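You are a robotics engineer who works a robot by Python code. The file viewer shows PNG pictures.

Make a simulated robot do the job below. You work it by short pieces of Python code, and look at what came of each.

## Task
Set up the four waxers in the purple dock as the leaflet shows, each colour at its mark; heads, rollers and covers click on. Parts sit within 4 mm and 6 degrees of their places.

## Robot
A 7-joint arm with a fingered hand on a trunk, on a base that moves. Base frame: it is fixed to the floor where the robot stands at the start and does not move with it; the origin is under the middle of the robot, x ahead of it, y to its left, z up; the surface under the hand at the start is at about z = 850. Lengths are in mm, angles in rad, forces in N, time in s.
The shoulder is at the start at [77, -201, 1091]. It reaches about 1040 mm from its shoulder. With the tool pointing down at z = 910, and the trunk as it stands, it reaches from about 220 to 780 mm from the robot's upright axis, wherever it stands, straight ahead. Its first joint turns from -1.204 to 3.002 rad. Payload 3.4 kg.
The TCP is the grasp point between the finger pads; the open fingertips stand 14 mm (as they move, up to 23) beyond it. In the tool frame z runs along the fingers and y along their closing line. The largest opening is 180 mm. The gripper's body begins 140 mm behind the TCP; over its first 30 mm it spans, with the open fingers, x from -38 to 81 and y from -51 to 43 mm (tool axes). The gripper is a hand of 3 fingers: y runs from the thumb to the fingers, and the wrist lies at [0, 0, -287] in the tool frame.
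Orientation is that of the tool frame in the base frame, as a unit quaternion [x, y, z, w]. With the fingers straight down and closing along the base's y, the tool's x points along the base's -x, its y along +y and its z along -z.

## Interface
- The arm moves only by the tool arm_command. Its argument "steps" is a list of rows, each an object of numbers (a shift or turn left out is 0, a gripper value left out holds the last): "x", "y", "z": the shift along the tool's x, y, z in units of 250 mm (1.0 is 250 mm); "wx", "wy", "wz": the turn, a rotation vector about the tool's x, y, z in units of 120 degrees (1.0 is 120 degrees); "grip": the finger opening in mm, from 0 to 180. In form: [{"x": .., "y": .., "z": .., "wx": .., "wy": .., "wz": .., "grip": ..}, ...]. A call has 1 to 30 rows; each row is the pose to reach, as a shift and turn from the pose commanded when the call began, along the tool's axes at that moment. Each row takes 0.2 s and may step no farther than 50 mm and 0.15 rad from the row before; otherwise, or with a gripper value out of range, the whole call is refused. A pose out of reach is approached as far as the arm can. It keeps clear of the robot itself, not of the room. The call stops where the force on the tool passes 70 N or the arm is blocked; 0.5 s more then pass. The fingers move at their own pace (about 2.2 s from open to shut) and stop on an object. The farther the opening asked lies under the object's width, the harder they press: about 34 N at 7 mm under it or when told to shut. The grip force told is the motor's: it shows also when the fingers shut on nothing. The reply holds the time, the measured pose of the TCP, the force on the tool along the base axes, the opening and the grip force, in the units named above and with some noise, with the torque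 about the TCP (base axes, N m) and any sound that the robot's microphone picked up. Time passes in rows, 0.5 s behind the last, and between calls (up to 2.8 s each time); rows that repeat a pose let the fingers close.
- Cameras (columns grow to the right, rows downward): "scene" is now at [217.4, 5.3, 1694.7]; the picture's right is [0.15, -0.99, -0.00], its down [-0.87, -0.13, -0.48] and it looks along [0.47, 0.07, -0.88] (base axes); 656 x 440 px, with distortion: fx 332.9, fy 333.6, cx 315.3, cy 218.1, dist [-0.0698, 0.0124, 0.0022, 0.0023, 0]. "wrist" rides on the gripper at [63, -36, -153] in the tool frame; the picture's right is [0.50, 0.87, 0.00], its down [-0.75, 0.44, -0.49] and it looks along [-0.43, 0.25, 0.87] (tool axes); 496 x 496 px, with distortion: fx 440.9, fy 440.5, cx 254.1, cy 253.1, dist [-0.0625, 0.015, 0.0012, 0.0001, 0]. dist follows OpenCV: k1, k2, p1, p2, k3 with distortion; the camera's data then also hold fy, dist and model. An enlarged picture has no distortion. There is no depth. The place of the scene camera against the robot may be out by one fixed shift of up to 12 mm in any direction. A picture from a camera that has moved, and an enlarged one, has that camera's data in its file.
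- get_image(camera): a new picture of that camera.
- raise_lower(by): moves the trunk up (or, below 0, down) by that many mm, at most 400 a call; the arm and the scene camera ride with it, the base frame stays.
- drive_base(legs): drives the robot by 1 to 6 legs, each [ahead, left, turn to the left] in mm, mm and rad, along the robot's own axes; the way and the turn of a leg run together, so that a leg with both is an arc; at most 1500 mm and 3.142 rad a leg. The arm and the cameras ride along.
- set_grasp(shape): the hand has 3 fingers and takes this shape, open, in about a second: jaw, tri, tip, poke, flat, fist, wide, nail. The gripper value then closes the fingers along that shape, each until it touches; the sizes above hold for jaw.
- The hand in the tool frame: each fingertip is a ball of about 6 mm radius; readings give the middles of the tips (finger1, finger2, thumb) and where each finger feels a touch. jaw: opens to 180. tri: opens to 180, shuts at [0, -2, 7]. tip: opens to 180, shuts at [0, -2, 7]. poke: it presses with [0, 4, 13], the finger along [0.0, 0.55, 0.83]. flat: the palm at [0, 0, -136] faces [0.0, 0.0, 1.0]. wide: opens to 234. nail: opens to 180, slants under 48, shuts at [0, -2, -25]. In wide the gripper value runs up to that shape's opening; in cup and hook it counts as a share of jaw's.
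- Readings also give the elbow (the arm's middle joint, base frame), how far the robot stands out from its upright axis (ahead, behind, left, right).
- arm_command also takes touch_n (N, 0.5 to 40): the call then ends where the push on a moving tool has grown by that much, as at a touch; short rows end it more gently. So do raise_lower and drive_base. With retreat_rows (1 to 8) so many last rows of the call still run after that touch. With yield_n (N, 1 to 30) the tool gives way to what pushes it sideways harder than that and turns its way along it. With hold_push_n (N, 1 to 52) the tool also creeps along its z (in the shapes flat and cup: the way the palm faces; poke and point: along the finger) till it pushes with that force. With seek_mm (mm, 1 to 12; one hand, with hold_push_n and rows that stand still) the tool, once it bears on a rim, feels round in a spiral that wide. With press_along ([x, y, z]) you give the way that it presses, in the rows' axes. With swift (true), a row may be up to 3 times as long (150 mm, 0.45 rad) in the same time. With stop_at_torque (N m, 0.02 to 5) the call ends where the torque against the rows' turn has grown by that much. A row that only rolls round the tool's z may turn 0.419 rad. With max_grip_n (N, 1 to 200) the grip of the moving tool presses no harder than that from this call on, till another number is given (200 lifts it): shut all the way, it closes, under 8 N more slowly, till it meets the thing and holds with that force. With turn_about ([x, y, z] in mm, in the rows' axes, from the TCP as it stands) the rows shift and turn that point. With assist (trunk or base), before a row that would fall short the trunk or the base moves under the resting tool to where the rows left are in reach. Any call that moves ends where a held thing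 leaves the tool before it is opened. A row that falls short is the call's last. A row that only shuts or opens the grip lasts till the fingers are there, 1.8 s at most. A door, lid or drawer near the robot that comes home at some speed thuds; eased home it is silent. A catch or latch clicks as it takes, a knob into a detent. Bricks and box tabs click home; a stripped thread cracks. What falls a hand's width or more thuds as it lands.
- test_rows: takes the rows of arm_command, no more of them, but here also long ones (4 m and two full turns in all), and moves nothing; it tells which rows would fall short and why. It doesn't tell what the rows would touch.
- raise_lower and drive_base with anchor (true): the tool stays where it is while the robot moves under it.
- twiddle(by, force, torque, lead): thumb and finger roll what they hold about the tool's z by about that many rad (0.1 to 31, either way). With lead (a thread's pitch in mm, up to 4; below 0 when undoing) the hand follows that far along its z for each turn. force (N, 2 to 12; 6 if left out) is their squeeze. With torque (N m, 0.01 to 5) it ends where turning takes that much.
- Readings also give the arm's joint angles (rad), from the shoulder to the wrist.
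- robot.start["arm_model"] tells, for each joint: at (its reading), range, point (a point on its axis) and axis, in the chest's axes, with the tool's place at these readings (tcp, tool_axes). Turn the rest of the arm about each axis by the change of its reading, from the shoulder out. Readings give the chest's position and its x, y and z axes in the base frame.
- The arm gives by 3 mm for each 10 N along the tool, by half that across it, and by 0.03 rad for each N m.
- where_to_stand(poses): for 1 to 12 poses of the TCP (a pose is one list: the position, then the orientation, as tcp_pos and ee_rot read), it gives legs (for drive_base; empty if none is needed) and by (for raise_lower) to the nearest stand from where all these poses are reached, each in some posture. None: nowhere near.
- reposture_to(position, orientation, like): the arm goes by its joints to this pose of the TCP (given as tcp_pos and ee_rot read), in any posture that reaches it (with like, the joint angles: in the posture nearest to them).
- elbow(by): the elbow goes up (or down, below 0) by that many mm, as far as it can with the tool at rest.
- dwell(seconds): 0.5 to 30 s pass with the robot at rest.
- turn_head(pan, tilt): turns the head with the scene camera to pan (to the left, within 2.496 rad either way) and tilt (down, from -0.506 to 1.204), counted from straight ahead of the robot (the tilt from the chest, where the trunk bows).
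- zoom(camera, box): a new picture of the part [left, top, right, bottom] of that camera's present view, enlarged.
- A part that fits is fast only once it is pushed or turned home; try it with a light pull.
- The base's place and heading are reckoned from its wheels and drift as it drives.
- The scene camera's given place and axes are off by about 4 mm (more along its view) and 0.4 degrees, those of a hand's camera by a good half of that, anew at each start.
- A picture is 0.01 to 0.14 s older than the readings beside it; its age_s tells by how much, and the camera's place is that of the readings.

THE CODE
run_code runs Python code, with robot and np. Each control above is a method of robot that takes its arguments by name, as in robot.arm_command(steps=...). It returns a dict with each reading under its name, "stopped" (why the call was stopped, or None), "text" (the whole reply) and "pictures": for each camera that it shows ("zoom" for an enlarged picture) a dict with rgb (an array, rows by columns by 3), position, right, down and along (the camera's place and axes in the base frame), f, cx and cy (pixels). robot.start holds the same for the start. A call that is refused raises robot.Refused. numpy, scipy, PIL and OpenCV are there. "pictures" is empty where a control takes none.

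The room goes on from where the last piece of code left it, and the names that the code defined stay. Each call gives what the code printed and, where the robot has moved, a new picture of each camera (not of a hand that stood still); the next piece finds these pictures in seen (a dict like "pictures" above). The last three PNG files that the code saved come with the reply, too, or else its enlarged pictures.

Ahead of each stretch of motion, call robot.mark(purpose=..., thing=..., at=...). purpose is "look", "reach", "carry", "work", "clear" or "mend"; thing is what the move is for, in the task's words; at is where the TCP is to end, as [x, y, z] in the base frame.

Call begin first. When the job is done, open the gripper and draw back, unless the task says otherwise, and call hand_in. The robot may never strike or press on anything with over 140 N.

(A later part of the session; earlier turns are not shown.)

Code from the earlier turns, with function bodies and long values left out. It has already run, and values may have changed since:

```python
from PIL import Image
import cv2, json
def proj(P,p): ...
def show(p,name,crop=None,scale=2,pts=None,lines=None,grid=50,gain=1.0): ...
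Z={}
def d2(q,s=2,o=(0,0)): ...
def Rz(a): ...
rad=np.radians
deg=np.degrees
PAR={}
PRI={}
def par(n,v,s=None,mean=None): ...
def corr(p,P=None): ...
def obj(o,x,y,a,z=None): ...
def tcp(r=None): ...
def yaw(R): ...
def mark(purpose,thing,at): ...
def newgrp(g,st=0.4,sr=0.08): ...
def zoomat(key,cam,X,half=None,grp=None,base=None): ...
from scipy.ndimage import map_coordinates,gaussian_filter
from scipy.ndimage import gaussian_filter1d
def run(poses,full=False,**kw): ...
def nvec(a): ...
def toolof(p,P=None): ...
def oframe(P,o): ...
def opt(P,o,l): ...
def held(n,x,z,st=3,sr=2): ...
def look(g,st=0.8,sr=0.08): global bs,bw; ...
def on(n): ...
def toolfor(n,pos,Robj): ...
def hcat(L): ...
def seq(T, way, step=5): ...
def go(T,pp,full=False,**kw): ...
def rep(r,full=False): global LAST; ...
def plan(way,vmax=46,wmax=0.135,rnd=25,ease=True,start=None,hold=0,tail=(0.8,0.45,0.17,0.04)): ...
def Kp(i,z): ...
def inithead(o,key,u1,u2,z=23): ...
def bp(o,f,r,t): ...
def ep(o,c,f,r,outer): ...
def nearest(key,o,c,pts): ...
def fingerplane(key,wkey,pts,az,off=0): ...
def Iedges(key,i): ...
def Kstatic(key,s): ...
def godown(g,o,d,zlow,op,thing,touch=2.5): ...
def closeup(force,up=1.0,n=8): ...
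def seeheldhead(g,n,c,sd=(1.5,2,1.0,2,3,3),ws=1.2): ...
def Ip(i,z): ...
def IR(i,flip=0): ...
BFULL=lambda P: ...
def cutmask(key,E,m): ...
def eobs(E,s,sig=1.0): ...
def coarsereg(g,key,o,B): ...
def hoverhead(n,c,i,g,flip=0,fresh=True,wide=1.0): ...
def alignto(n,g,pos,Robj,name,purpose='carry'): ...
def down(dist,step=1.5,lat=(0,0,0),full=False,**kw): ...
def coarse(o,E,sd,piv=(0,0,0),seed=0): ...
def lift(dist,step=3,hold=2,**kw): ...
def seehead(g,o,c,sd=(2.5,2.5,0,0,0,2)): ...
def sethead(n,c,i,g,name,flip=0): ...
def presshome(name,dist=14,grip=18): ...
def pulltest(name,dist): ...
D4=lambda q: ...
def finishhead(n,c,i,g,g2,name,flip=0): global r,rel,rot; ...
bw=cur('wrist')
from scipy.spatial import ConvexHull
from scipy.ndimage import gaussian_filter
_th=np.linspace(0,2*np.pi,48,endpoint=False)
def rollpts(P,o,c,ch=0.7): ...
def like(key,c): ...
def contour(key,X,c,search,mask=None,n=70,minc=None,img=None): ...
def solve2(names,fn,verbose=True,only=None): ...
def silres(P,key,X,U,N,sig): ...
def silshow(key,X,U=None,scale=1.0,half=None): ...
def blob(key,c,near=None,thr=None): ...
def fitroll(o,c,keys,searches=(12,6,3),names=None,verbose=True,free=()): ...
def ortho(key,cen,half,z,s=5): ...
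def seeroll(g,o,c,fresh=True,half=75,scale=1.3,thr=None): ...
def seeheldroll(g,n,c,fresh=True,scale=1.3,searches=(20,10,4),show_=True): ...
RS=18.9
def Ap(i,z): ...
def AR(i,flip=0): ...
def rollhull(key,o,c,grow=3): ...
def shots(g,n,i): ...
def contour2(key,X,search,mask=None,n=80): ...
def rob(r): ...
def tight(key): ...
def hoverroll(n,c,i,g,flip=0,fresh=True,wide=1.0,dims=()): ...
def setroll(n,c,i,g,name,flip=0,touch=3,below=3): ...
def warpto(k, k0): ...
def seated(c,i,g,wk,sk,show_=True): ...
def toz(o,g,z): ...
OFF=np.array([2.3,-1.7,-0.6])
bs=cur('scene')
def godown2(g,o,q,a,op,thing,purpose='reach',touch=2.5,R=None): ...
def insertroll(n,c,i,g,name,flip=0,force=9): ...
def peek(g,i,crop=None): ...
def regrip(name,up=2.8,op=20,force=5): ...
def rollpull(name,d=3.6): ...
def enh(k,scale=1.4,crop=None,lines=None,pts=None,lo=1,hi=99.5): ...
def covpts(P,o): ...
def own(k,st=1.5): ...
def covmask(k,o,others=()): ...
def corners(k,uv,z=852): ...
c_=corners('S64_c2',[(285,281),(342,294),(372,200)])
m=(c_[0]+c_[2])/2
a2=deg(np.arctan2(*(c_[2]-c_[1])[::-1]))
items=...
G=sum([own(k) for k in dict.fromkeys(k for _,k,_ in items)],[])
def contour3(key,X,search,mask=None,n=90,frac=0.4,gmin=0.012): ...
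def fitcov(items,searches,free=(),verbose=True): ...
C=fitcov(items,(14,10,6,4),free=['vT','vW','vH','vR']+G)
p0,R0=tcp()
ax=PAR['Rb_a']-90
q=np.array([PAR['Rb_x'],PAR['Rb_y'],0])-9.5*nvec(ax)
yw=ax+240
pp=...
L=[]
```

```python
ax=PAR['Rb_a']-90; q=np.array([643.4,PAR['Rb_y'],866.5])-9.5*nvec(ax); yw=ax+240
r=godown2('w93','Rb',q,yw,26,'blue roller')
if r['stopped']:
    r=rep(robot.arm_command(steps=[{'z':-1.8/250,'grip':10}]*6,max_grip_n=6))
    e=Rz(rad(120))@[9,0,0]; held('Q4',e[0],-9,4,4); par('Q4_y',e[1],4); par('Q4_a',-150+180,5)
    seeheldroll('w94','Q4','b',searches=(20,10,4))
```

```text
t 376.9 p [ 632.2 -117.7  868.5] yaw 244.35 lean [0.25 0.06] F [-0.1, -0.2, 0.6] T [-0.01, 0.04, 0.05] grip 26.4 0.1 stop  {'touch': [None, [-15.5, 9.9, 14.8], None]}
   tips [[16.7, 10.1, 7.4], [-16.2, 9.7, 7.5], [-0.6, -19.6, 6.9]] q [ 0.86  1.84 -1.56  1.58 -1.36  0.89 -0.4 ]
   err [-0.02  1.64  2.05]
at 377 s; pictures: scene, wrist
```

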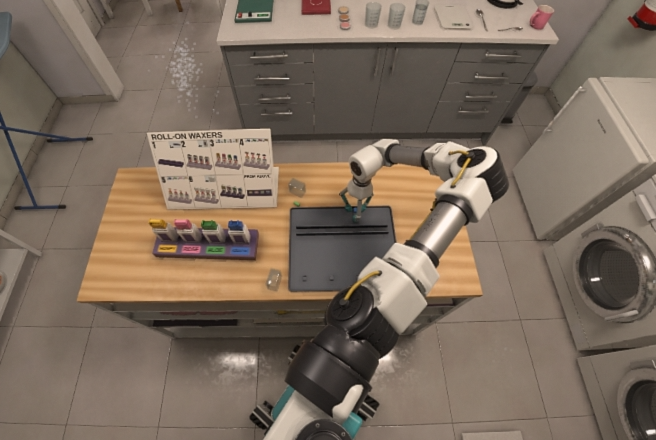

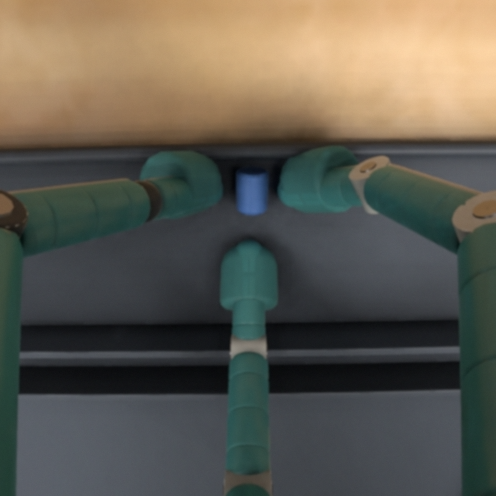

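```python
e=Rz(rad(120))@[9,0,0]; held('Q4',e[0],-7,4,4); par('Q4_y',e[1],4); par('Q4_a',30,5)
seeheldroll('w94','Q4','b',searches=(20,10,4),show_=False)
def inh(n): v=Rz(-rad(120))@[PAR[n+'_x'],PAR[n+'_y'],PAR[n+'_z']]; print('along, across, z',v,'turn',PAR[n+'_a']-30,'pitch',PAR[n+'_rx'],PAR[n+'_ry']); return v
v=inh('Q4')
if abs(v[1])<2.5 and 7.5<v[0]<11.5:
    r=rep(robot.arm_command(steps=[{'z':-1.5/250,'grip':10}]*6,max_grip_n=6))
    seeheldroll('w95','Q4','b',searches=(20,10,4)); v=inh('Q4')
```

```text
cam-derived tcp [ 633.44 -119.69  868.17] yaw 244.35 lean [0.34 0.1 ] minus reading [ 1.24 -1.99 -0.33]
n 68 rms 0.72 Q4_x=-3.87(0.14) Q4_y=7.77(0.24) Q4_z=-9.25(0.68) Q4_a=30.45(0.32) Q4_rx=-0.90(1.79)
centre [ 642.18 -119.55  858.97]
along, across, z [ 8.66 -0.54 -9.25] turn 0.4514606233940768 pitch -0.8955339315597448 0
t 378.7 p [ 632.7 -118.   869. ] yaw 244.35 lean [0.25 0.06] F [-0.5, 0.2, -0.3] T [0.0, -0.01, 0.01] grip 12.3 4.4 stop  {'mean force': [0.16, -0.07, -0.07], 'touch': [[6.4, 2.9, 8.1], [-0.5, 1.1, 6.1], [2.2, -6.3, 6.5]]}
   tips [[10.4, 7.7, 7.2], [-5.1, 3.0, 5.2], [0.3, -10.7, 5.6]] q [ 0.86  1.84 -1.55  1.58 -1.36  0.89 -0.4 ]
cam-derived tcp [ 634.01 -120.01  868.63] yaw 244.36 lean [0.36 0.1 ] minus reading [ 1.31 -2.01 -0.37]
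n 15 rms 1.32 Q4_x=-3.97(0.27) Q4_y=6.76(0.41) Q4_z=-6.54(1.34) Q4_a=32.04(3.40) Q4_rx=4.52(3.03)
centre [ 641.86 -119.34  862.14]
along, across, z [ 7.83  0.06 -6.54] turn 2.037744312909858 pitch 4.518437144891414 0
at 379 s; pictures: scene, wrist, a.png
```

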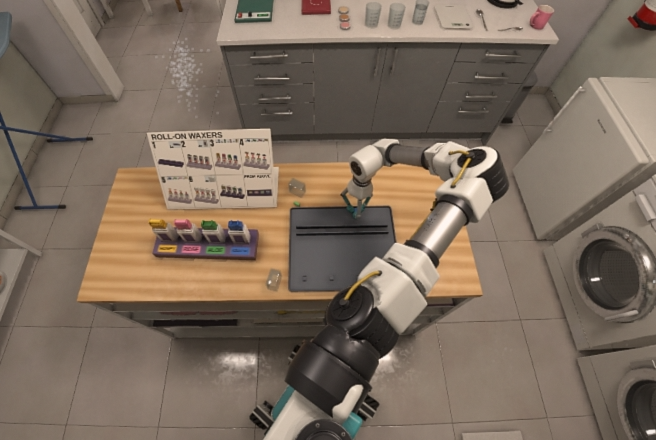

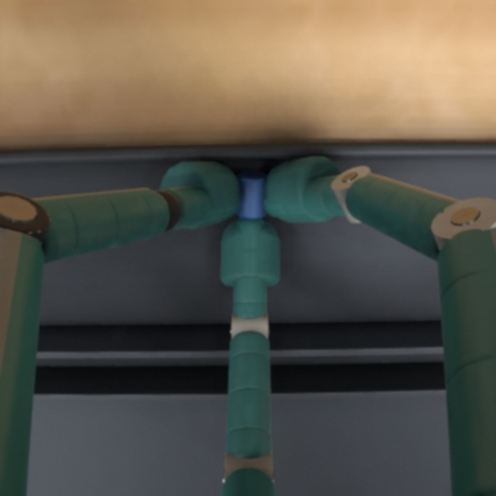

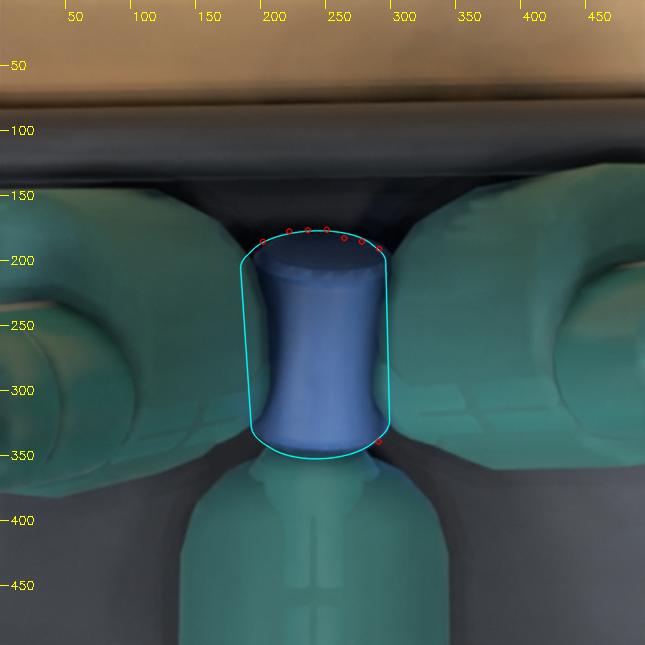

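```python
mark('carry','blue roller',Ap(3,RS+11))
T=tcp(); r=go(T,seq(T,[(T[0]+[0,0,4],None,2),(T[0]+[0,0,16],None,4)]))
look('w96'); zoomat('w96_G','wrist',opt(PAR,'Q4@w96',[0,0,0]),45,'w96',bw)
PAR.update(Q4_a=30,Q4_rx=0,Q4_z=-8); 
Image.fromarray(hcat([show(Z['w96_G'],None,scale=1.5,gain=1.6),show({'rgb':warpto('w95_G','w96_G')},None,scale=1.5,gain=1.6)])).save('a.png')
```

```text
t 380.2 p [ 632.4 -120.1  885. ] yaw 244.35 lean [0.25 0.06] F [-0.2, 0.1, -0.2] T [0.01, 0.03, -0.02] grip 11.9 4.3 stop  {'touch': [[7.5, 2.0, 7.7], [-0.1, 0.1, 7.2], [2.5, -6.3, 6.8]]}
   tips [[11.0, 6.4, 7.2], [-5.1, 3.4, 5.9], [-0.2, -10.4, 6.8]] q [ 0.86  1.87 -1.52  1.6  -1.36  0.92 -0.4 ]
   err [-0.3 -2.1  0. ]
cam-derived tcp [ 634.81 -119.    884.34] yaw 244.26 lean [0.37 0.05] minus reading [ 2.41  1.1  -0.66]
at 380 s; pictures: scene, wrist, a.png
```

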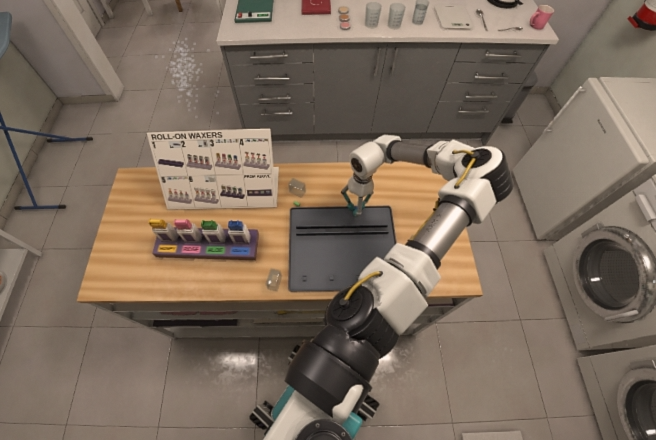

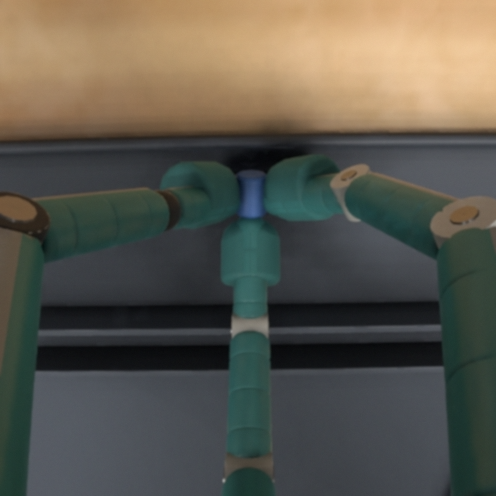

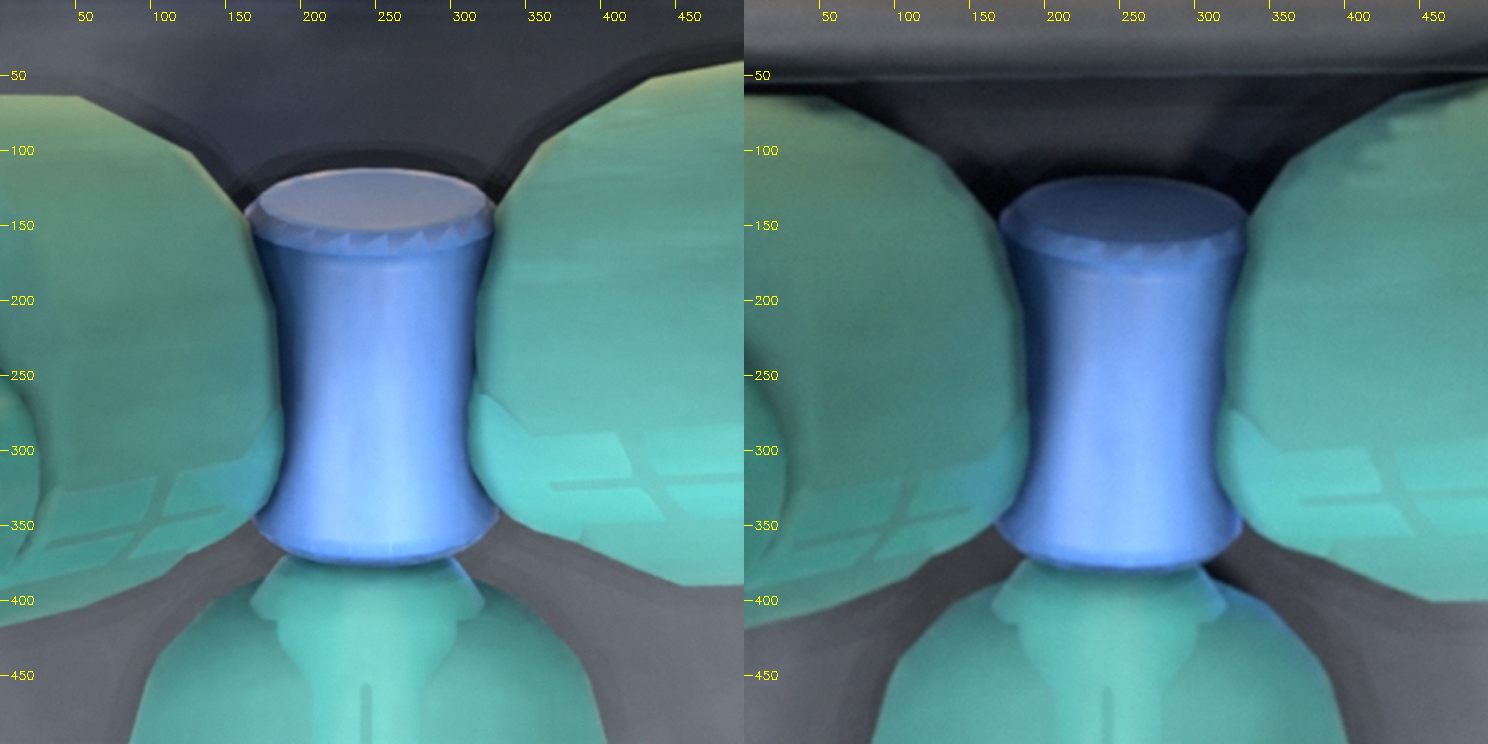

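```python
k='w96_G'; o='Q4@w96'; PAR['rLb']=15.8
pts=d2([(372,168),(300,177),(445,176),(247,212),(497,212),(372,566),(300,556),(450,555),(251,518),(499,516)],1.5)
nrm=np.array([(0,-1),(-.25,-.97),(.25,-.97),(-1,0),(1,0),(0,1),(-.3,.95),(.3,.95),(-1,0),(1,0)],float)
nm=['Q4_'+s for s in ('x','y','z','a','rx','ry')]
def endring(P,o,c,sg=1,ch=0.7):
    p,R=oframe(P,o); rr=P['rR']-ch; return np.c_[rr*np.cos(_th),np.full(48,sg*P['rL'+c]/2),rr*np.sin(_th)]@R.T+p
PRI['Q4_z']=(-8,1.0); PRI['Q4_rx']=(0,4); PRI['Q4_ry']=(0,4)
def fn(P):
    X=rollpts(P,o,'b'); ring=endring(P,o,'b'); e=endring(P,o,'b',-1)
    r1=silres(P,k,X,pts[[0,1,2,5,6,7]],nrm[[0,1,2,5,6,7]],1.5)
    near=X[:48]; far=X[48:96]
    r2=np.r_[silres(P,k,near,pts[3:5],nrm[3:5],2),silres(P,k,far,pts[8:],nrm[8:],2),silres(P,k,ring,d2([(372,230)],1.5),np.array([[0,1.]]),2.5)]
    rot=Rz(-rad(120))@[P['Q4_rx'],P['Q4_ry'],0]
    return np.r_[r1,r2,rot[0]/0.05]
solve2(nm,fn); v=inh('Q4'); print(fn(PAR).round(1))
Image.fromarray(silshow(k,rollpts(PAR,o,'b'),None,1.3)).save('a.png')
```

```text
n 12 rms 0.80 Q4_x=-3.92(0.14) Q4_y=7.07(0.23) Q4_z=-7.27(0.64) Q4_a=30.34(0.66) Q4_rx=-2.64(1.03) Q4_ry=-1.53(0.60)
along, across, z [ 8.08 -0.14 -7.27] turn 0.33827386147881455 pitch -2.6430782373620363 -1.5260263826928366
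[-0.6 -0.1 -0.1 -0.4 -0.5 -0.5  1.5  1.6  0.3  0.3  1.3 -0. ]
at 380 s; pictures: a.png
```

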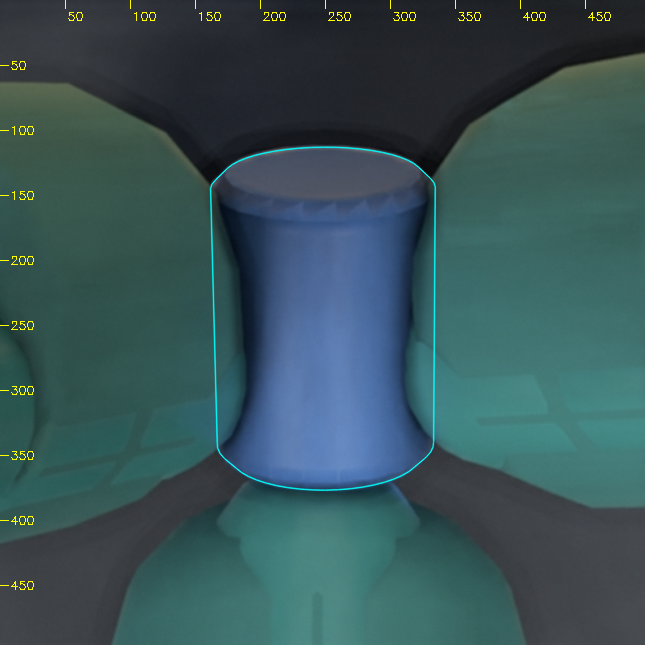

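```python
keep={k:PAR[k] for k in on('Q4')}; PAR['Q4_rx']=0; PAR['Q4_ry']=0
a,Ra=toolfor('Q4',Ap(3,RS+18),AR(3,1)); a=a-OFF; print(a,yaw(Ra)); PAR.update(keep)
p0,R0=tcp(); mark('carry','blue roller',a-[0,0,18])
pp=plan([(p0+[-5,10,70],None),((540,110,1050),310),(a+[5,-40,22],Ra),(a,Ra)],rnd=40,vmax=36)
print(len(pp)); r=run(pp)
if not r['stopped']:
    shots('w97','Q4',3); u,v=proj(Ap(3,25),corr(Z['Sw97']))[0]
    Image.fromarray(hcat([show(Z['w97_G'],None,scale=1.5,gain=1.4),show(Z['Sw97'],None,scale=4,crop=(u-90,v-90,u+90,v+90),gain=1.4)])).save('a.png')
```

```text
[ 480.4   265.54 1035.42] 331.76974623111516
19
t 384.4 p [ 482.8  267.9 1034.3] yaw 331.75 lean [-0.14 -0.22] F [-0.3, 0.0, -0.4] T [0.01, 0.02, -0.01] grip 12.6 5.9 stop  {'touch': [[7.6, 3.0, 8.2], [-1.0, 0.2, 4.5], [2.7, -7.7, 7.9]]}
   tips [[9.7, 6.2, 6.7], [-5.1, 2.1, 4.3], [-0.2, -10.4, 6.8]] q [ 1.19  1.07 -1.05  1.67 -1.74  1.75 -1.07]
   err [ 2.4   2.36 -1.12] [-0.22  0.14 -0.02]
cam-derived tcp [ 481.63  268.37 1034.29] yaw 331.62 lean [-0.25 -0.07] minus reading [-1.17  0.47 -0.01]
at 384 s; pictures: scene, wrist, a.png
```

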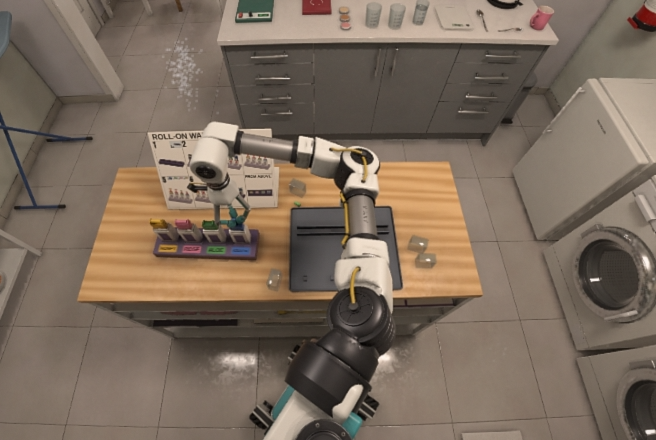

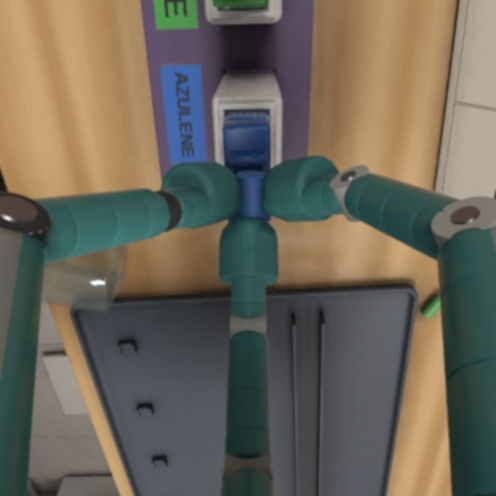

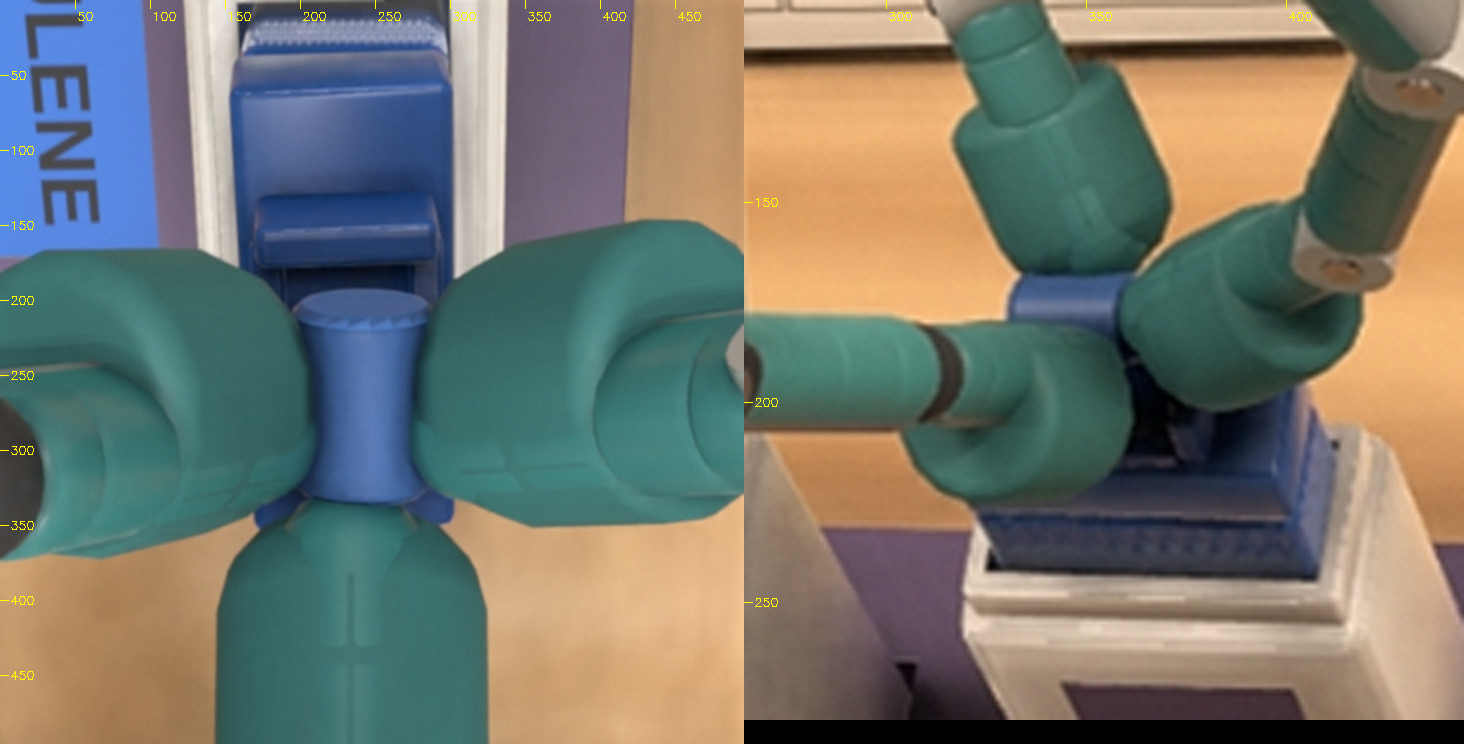

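```python
rel,rot=hoverroll('Q4','b',3,'w97',1,fresh=False,wide=1.0); v=inh('Q4')
```

```text
n 90 rms 0.96 bad [(8, 'w97_G', 3.2), (24, 'Sw97', 3.1)]
Q4_x=-4.11(0.14) Q4_y=7.35(0.17) Q4_z=-6.76(0.52) Q4_a=30.40(1.13) Q4_rx=-4.25(1.28) A3_x=482.19(0.15) A3_y=272.20(0.19) A3_z=138.67(0.10) A3_a=183.43(0.27)
score 0.88 g [2.22, -3.31, -2.31, 0.05, 0.03, -0.02] 
rel to seat: pos [-1.49 -1.32 15.56] rot [ 4.45  0.   -1.38]
along, across, z [ 8.42 -0.12 -6.76] turn 0.399690319433315 pitch -4.250039299124433 -1.5260263826928366
at 384 s; pictures: a.png
```

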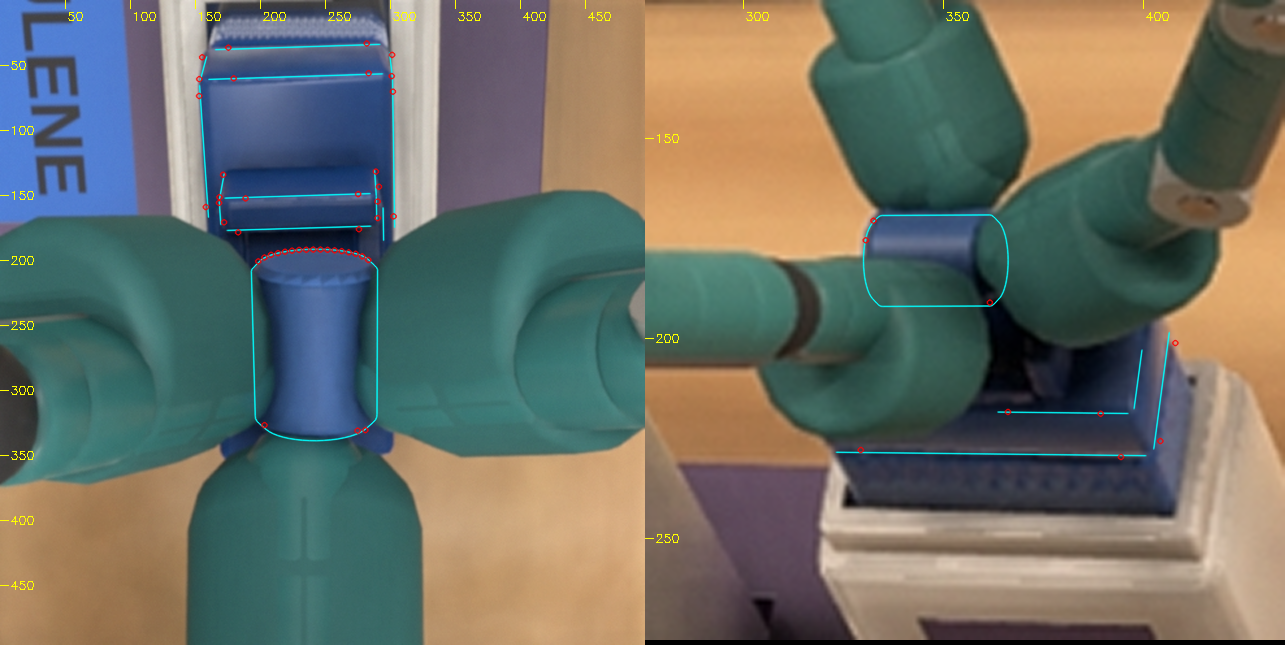

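```python
def shiftto(n,g,pos,name,dyaw=0,purpose='carry'):
    T=toolof(Z[g]); p=oframe(PAR,n+'@'+g)[0]; Rn=Rz(rad(dyaw)); a=pos-Rn@(p-T[0]); mark(purpose,name,a)
    return go(T,[(T[0]+(a-T[0])*s,Rz(rad(dyaw*s))@T[1]) for s in (0.35,0.75,0.95,1,1)])
r=shiftto('Q4','w97',Ap(3,RS+11.7),'blue roller',1.0)
rel,rot=hoverroll('Q4','b',3,'w98',1); v=inh('Q4')
```

```text
t 385.4 p [ 481.2  265.1 1031. ] yaw 332.67 lean [-0.2  -0.12] F [-0.8, -0.7, 0.4] T [-0.01, 0.01, -0.01] grip 12.6 5.9 stop  {'touch': [[8.3, 2.5, 7.6], [-0.9, 0.2, 4.7], [2.3, -6.8, 8.0]]}
   tips [[9.7, 6.2, 6.7], [-5.1, 2.1, 4.3], [-0.2, -10.4, 6.8]] q [ 1.18  1.08 -1.06  1.67 -1.74  1.75 -1.08]
   err [-0.34 -1.4   0.56]
cam-derived tcp [ 480.19  265.72 1032.28] yaw 332.54 lean [-0.33  0.  ] minus reading [-1.01  0.62  1.28]
n 94 rms 0.96 bad []
Q4_x=-4.20(0.16) Q4_y=7.48(0.16) Q4_z=-6.24(0.52) Q4_a=29.95(1.19) Q4_rx=-4.70(1.27) A3_x=482.14(0.15) A3_y=271.75(0.16) A3_z=138.62(0.10) A3_a=183.91(0.27)
score 0.88 g [1.67, -2.9, -3.05, 0.11, -0.02, -0.02] 
rel to seat: pos [ 0.58  0.01 13.32] rot [ 4.7   0.   -1.37]
along, across, z [ 8.58 -0.1  -6.24] turn -0.047740114499870145 pitch -4.699943174512783 -1.5260263826928366
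at 385 s; pictures: scene, wrist, a.png
```

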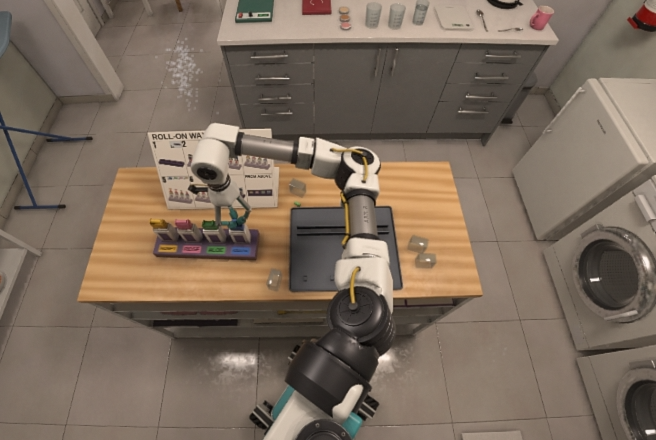

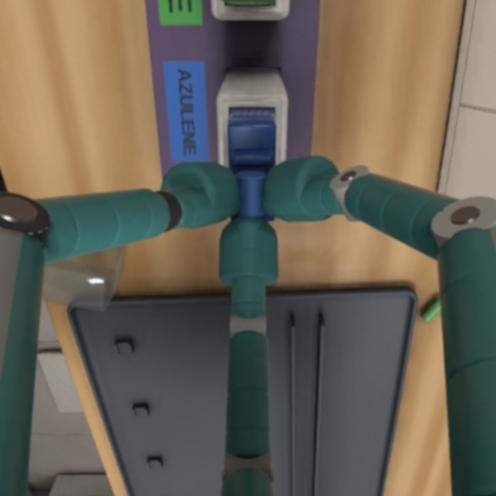

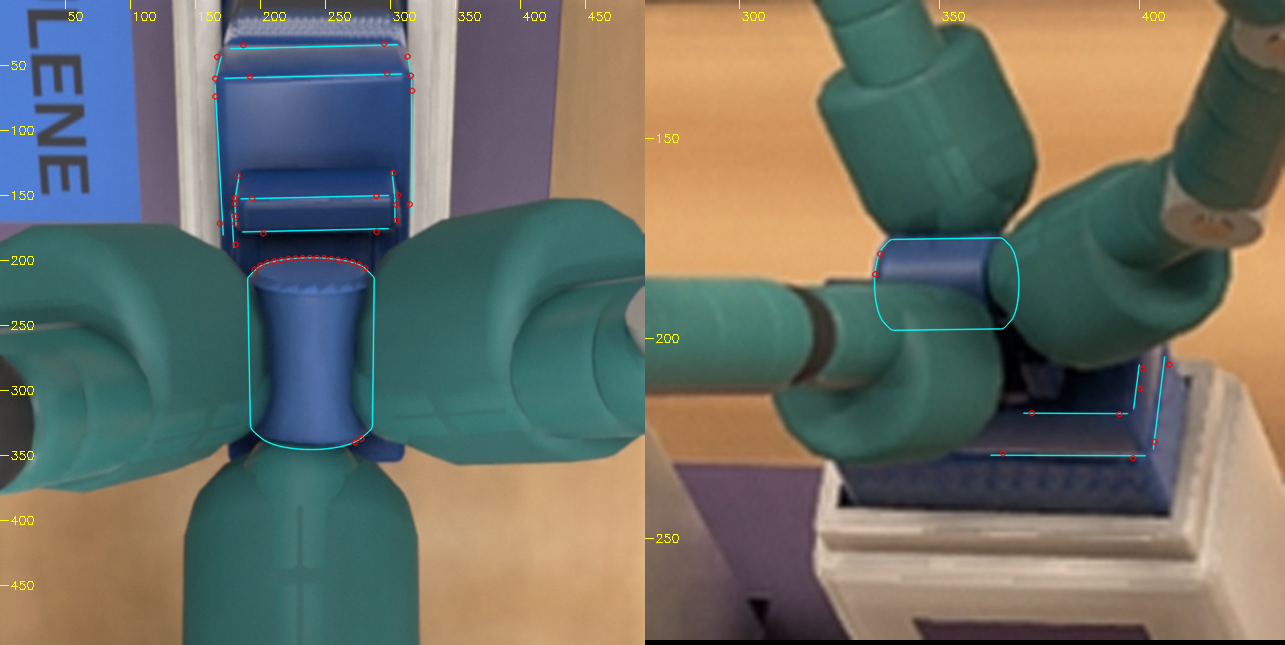

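```python
T=tcp(); mark('carry','blue roller between the ears',T[0]-[0,0,7])
d=np.array([0.3,0.3,0]); r=go(T,seq(T,[(T[0]+d-[0,0,1.5],None,1.5),(T[0]+d-[0,0,12],None,1.2)]),touch_n=3)
rel,rot=hoverroll('Q4','b',3,'w99',1); v=inh('Q4')
look('w99b'); z=zoomat('w99_Z','wrist',Ap(3,24),45,'w99b',bw); show(z,'b.png',scale=1.5,gain=1.8)
```

```text
t 387.7 p [ 482.1  266.5 1024.5] yaw 332.67 lean [-0.2  -0.12] F [0.1, -0.8, 1.2] T [0.02, 0.01, 0.01] grip 12.7 6.3 stop stopped in row 9: the force on the tool changed by as much as was asked; the commanded pose now lies on the ro {'touch': [[8.1, 1.7, 8.2], [-4.3, -1.5, 9.4], [2.5, -7.4, 8.2]]}
   tips [[10.1, 5.7, 5.7], [-5.1, 2.1, 4.3], [-0.2, -10.4, 6.8]] q [ 1.17  1.08 -1.06  1.67 -1.75  1.74 -1.09]
   err [0.6 1.1 5.5]
cam-derived tcp [ 481.5   266.87 1025.3 ] yaw 332.52 lean [-0.35 -0.09] minus reading [-0.6   0.37  0.8 ]
n 86 rms 0.8 bad []
Q4_x=-4.73(0.17) Q4_y=8.33(0.17) Q4_z=-4.72(0.54) Q4_a=31.37(1.29) Q4_rx=-2.50(1.35) A3_x=482.06(0.14) A3_y=272.35(0.18) A3_z=138.64(0.10) A3_a=183.33(0.27)
score 0.92 g [1.17, -3.36, -3.0, 0.06, -0.01, -0.0] 
rel to seat: pos [-0.3  -0.86  7.94] rot [2.94 0.   0.58]
along, across, z [ 9.57 -0.07 -4.72] turn 1.3708968189751722 pitch -2.503239873271351 -1.5260263826928366
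cam-derived tcp [ 481.5   266.87 1025.3 ] yaw 332.52 lean [-0.35 -0.09] minus reading [-0.6   0.37  0.8 ]
at 388 s; pictures: scene, wrist, a.png, b.png
```

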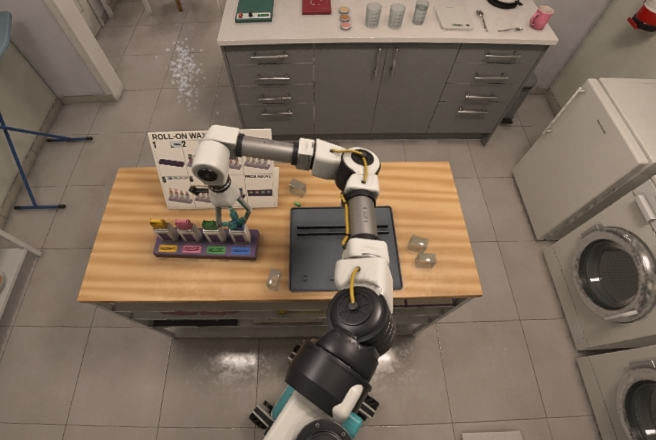

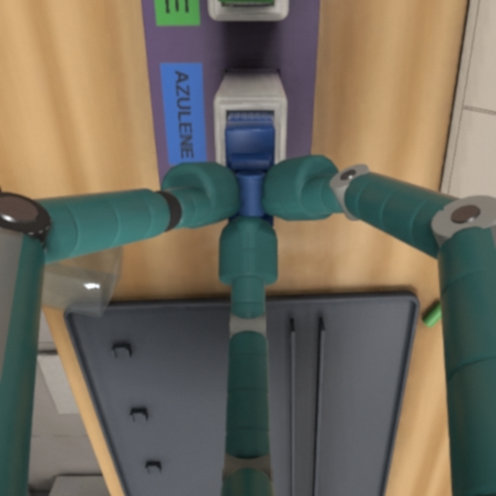

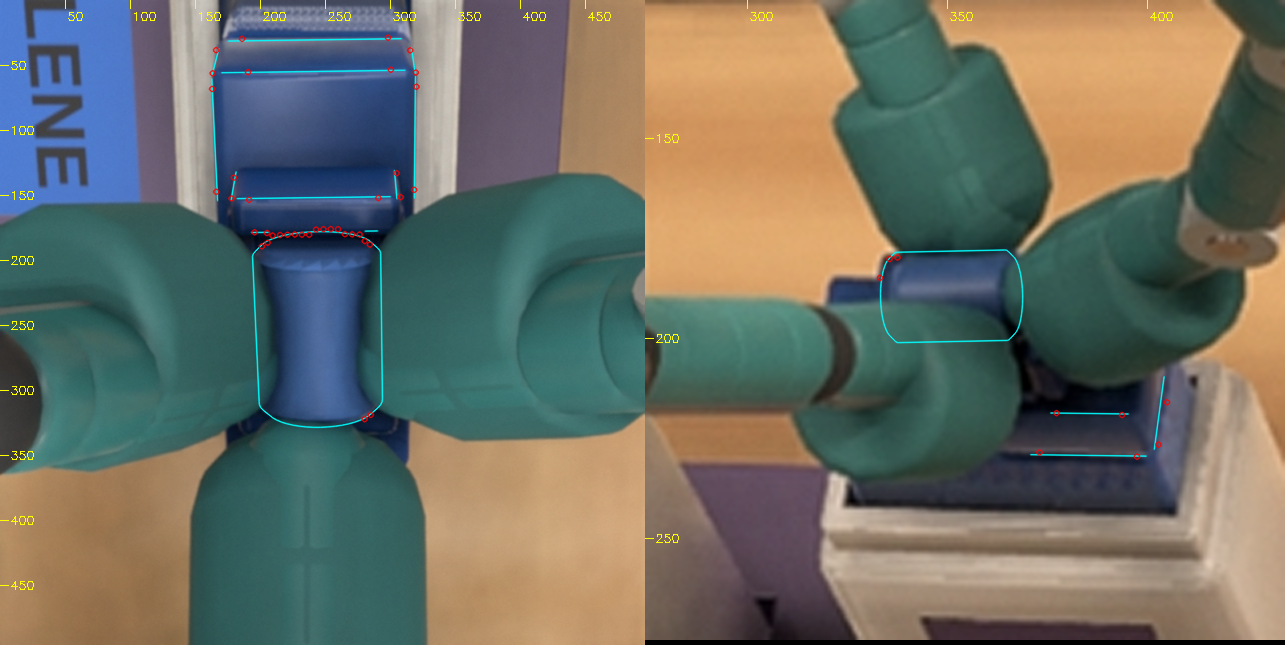

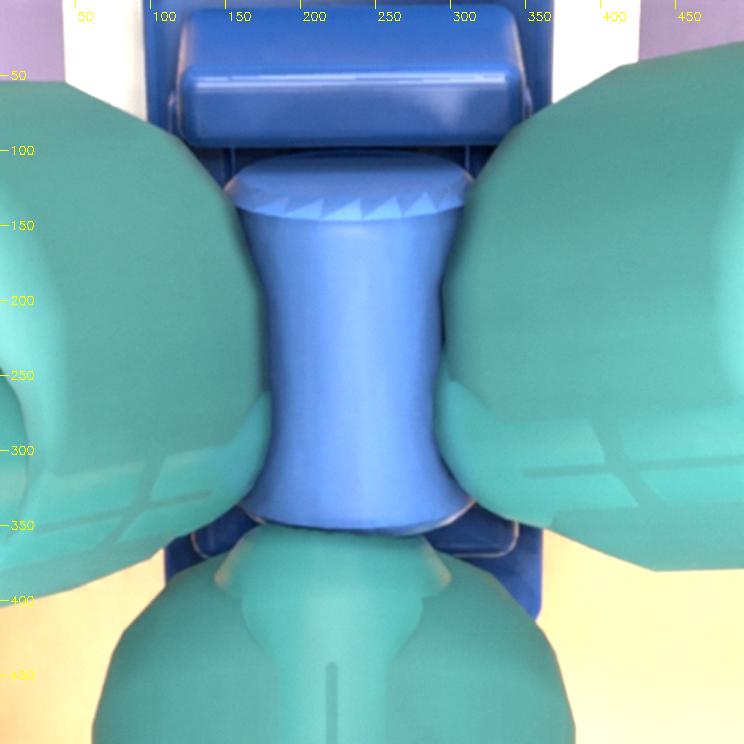

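```python
mark('carry','blue roller between the ears',tcp()[0]-[0,0,5])
r=rep(robot.arm_command(steps=[{'z':-0.3/250,'grip':16}]*2))
look('w100'); z=zoomat('w100_Z','wrist',Ap(3,24),50,'w100',bw); zs=zoomat('S100','scene',Ap(3,20),None,None,bs); u,v=proj(Ap(3,20),corr(zs))[0]
Image.fromarray(hcat([show(z,None,scale=1.4,gain=1.7),show(zs,None,scale=4,crop=(u-80,v-80,u+80,v+80),gain=1.6)])).save('a.png')
```

```text
t 388.7 p [ 482.1  266.1 1026.7] yaw 332.67 lean [-0.2  -0.12] F [0.3, -0.5, -0.3] T [0.0, 0.0, 0.02] grip 15.1 0.1 stop  {'touch': [[9.1, 2.3, 8.7], None, [2.2, -8.1, 8.3]]}
   tips [[12.3, 6.8, 6.3], [-7.0, 3.3, 3.8], [-0.1, -13.6, 7.0]] q [ 1.17  1.08 -1.06  1.67 -1.75  1.74 -1.08]
cam-derived tcp [ 480.91  265.28 1025.1 ] yaw 332.45 lean [-0.35 -0.01] minus reading [-1.19 -0.82 -1.6 ]
at 389 s; pictures: scene, wrist, a.png
```

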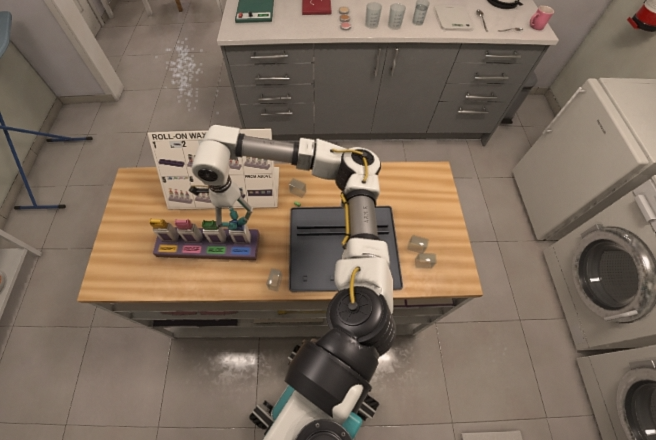

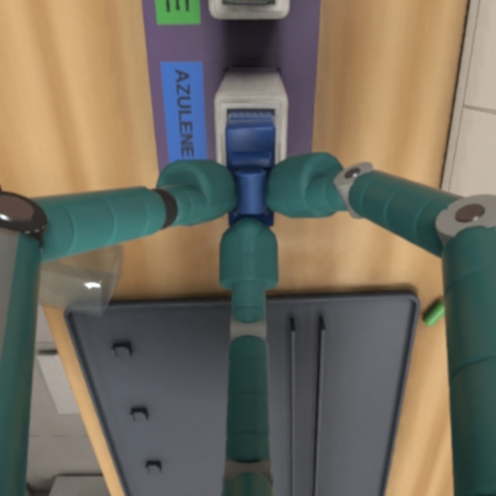

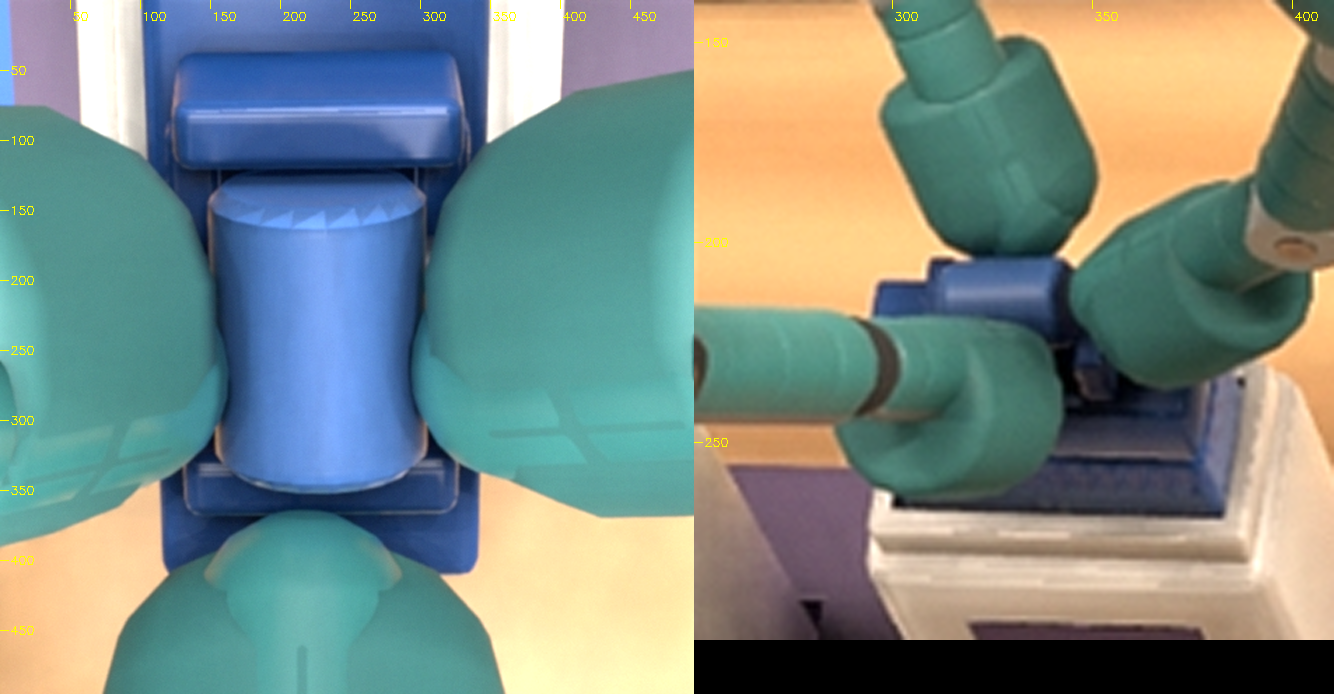

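```python
r=rep(robot.arm_command(steps=[{'z':1.0/250,'grip':16},{'z':1.5/250,'grip':16},{'z':1.8/250,'grip':23},{'z':1.8/250,'grip':23}]))
def peek2(g,i,half=50):
    look(g); z=zoomat(g+'_G','wrist',Ap(i,22),half,g,bw); zs=zoomat('S'+g[1:],'scene',Ap(i,20),None,None,bs); u,v=proj(Ap(i,20),corr(zs))[0]
    Image.fromarray(hcat([show(z,None,scale=1.3,gain=1.7),show(zs,None,scale=4,crop=(u-80,v-80,u+80,v+80),gain=1.6)])).save('a.png')
peek2('w101',3)
```

```text
t 390.1 p [ 482.2  266.  1023. ] yaw 332.67 lean [-0.2  -0.12] F [0.3, 0.3, -0.3] T [0.0, 0.03, -0.03] grip 21.6 0.0 stop  
   tips [[14.8, 9.0, 6.7], [-15.0, 9.1, 7.7], [-0.6, -18.2, 7.4]] q [ 1.17  1.08 -1.06  1.67 -1.75  1.73 -1.08]
cam-derived tcp [ 481.04  266.32 1022.92] yaw 332.56 lean [-0.39 -0.03] minus reading [-1.16  0.32 -0.08]
at 390 s; pictures: scene, wrist, a.png
```

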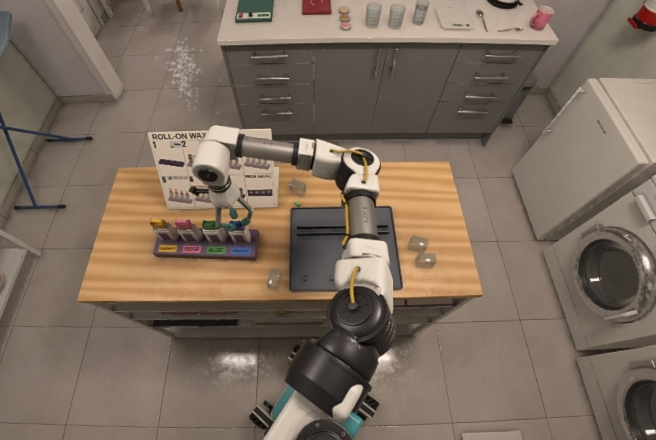

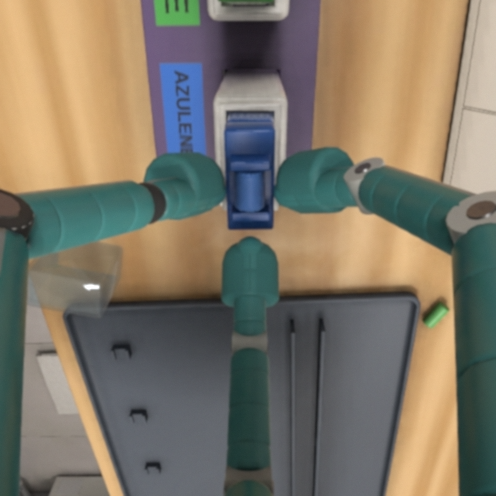

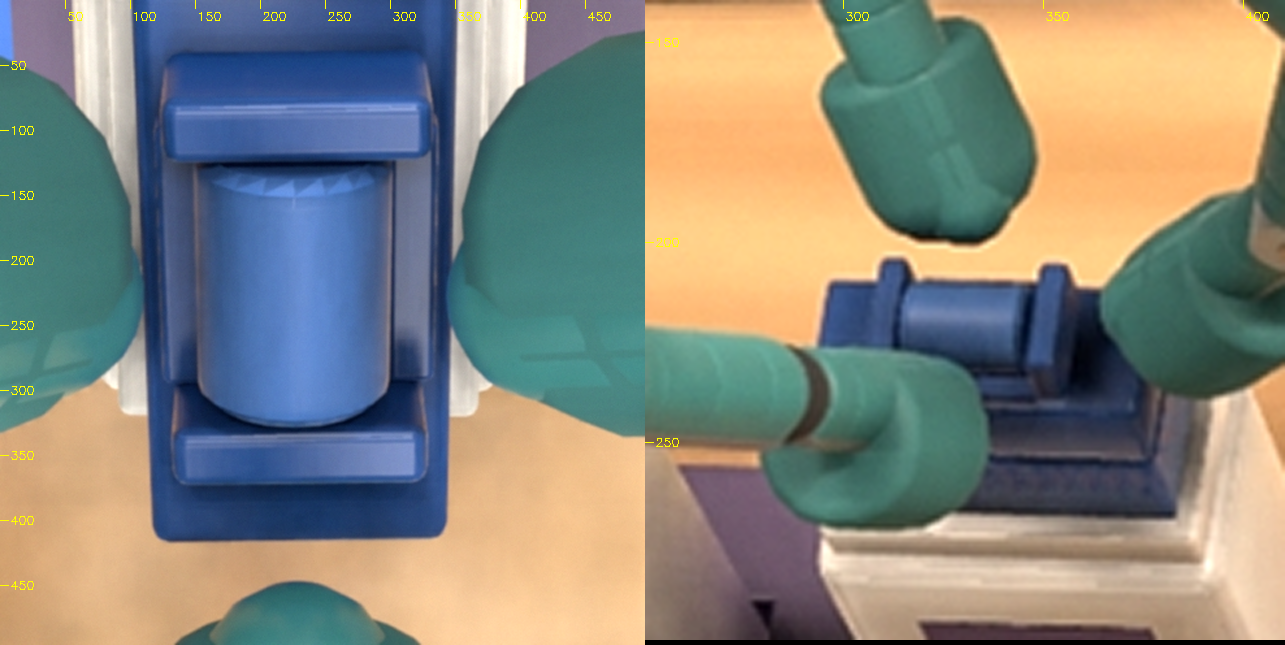

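```python
mark('work','click the blue roller',tcp()[0]-[0,0,1])
r=rep(robot.arm_command(steps=[{'z':-0.9/250,'grip':11}]*4,max_grip_n=4))
r=down(8,step=1.2,touch_n=8)
peek2('w102',3)
```

```text
t 391.3 p [ 481.   265.3 1024.2] yaw 332.67 lean [-0.2  -0.12] F [0.0, 0.4, -0.6] T [-0.02, 0.0, -0.01] grip 11.4 0.0 stop  {'mean force': [-0.01, 0.19, 0.3]}
   tips [[9.8, 5.8, 7.4], [-9.8, 6.2, 7.2], [-1.0, -12.2, 7.3]] q [ 1.17  1.08 -1.06  1.67 -1.75  1.73 -1.08]
t 393.1 p [ 482.1  265.8 1019.7] yaw 332.42 lean [-0.22  0.14] F [0.3, 0.3, 6.9] T [0.05, -0.02, 0.02] grip 10.9 0.1 stop  {'touch': [[10.9, 3.4, 13.5], None, [1.1, -8.0, 8.5]], 'heard': 'snap'}
   tips [[9.8, 5.8, 7.4], [-9.8, 6.2, 7.2], [-1.0, -12.2, 7.3]] q [ 1.16  1.08 -1.06  1.67 -1.75  1.72 -1.09]
   err [1.1 0.5 3.5]
cam-derived tcp [ 481.39  267.53 1019.69] yaw 332.59 lean [-0.28  0.23] minus reading [-0.71  1.73 -0.01]
at 393 s; pictures: scene, wrist, a.png
```

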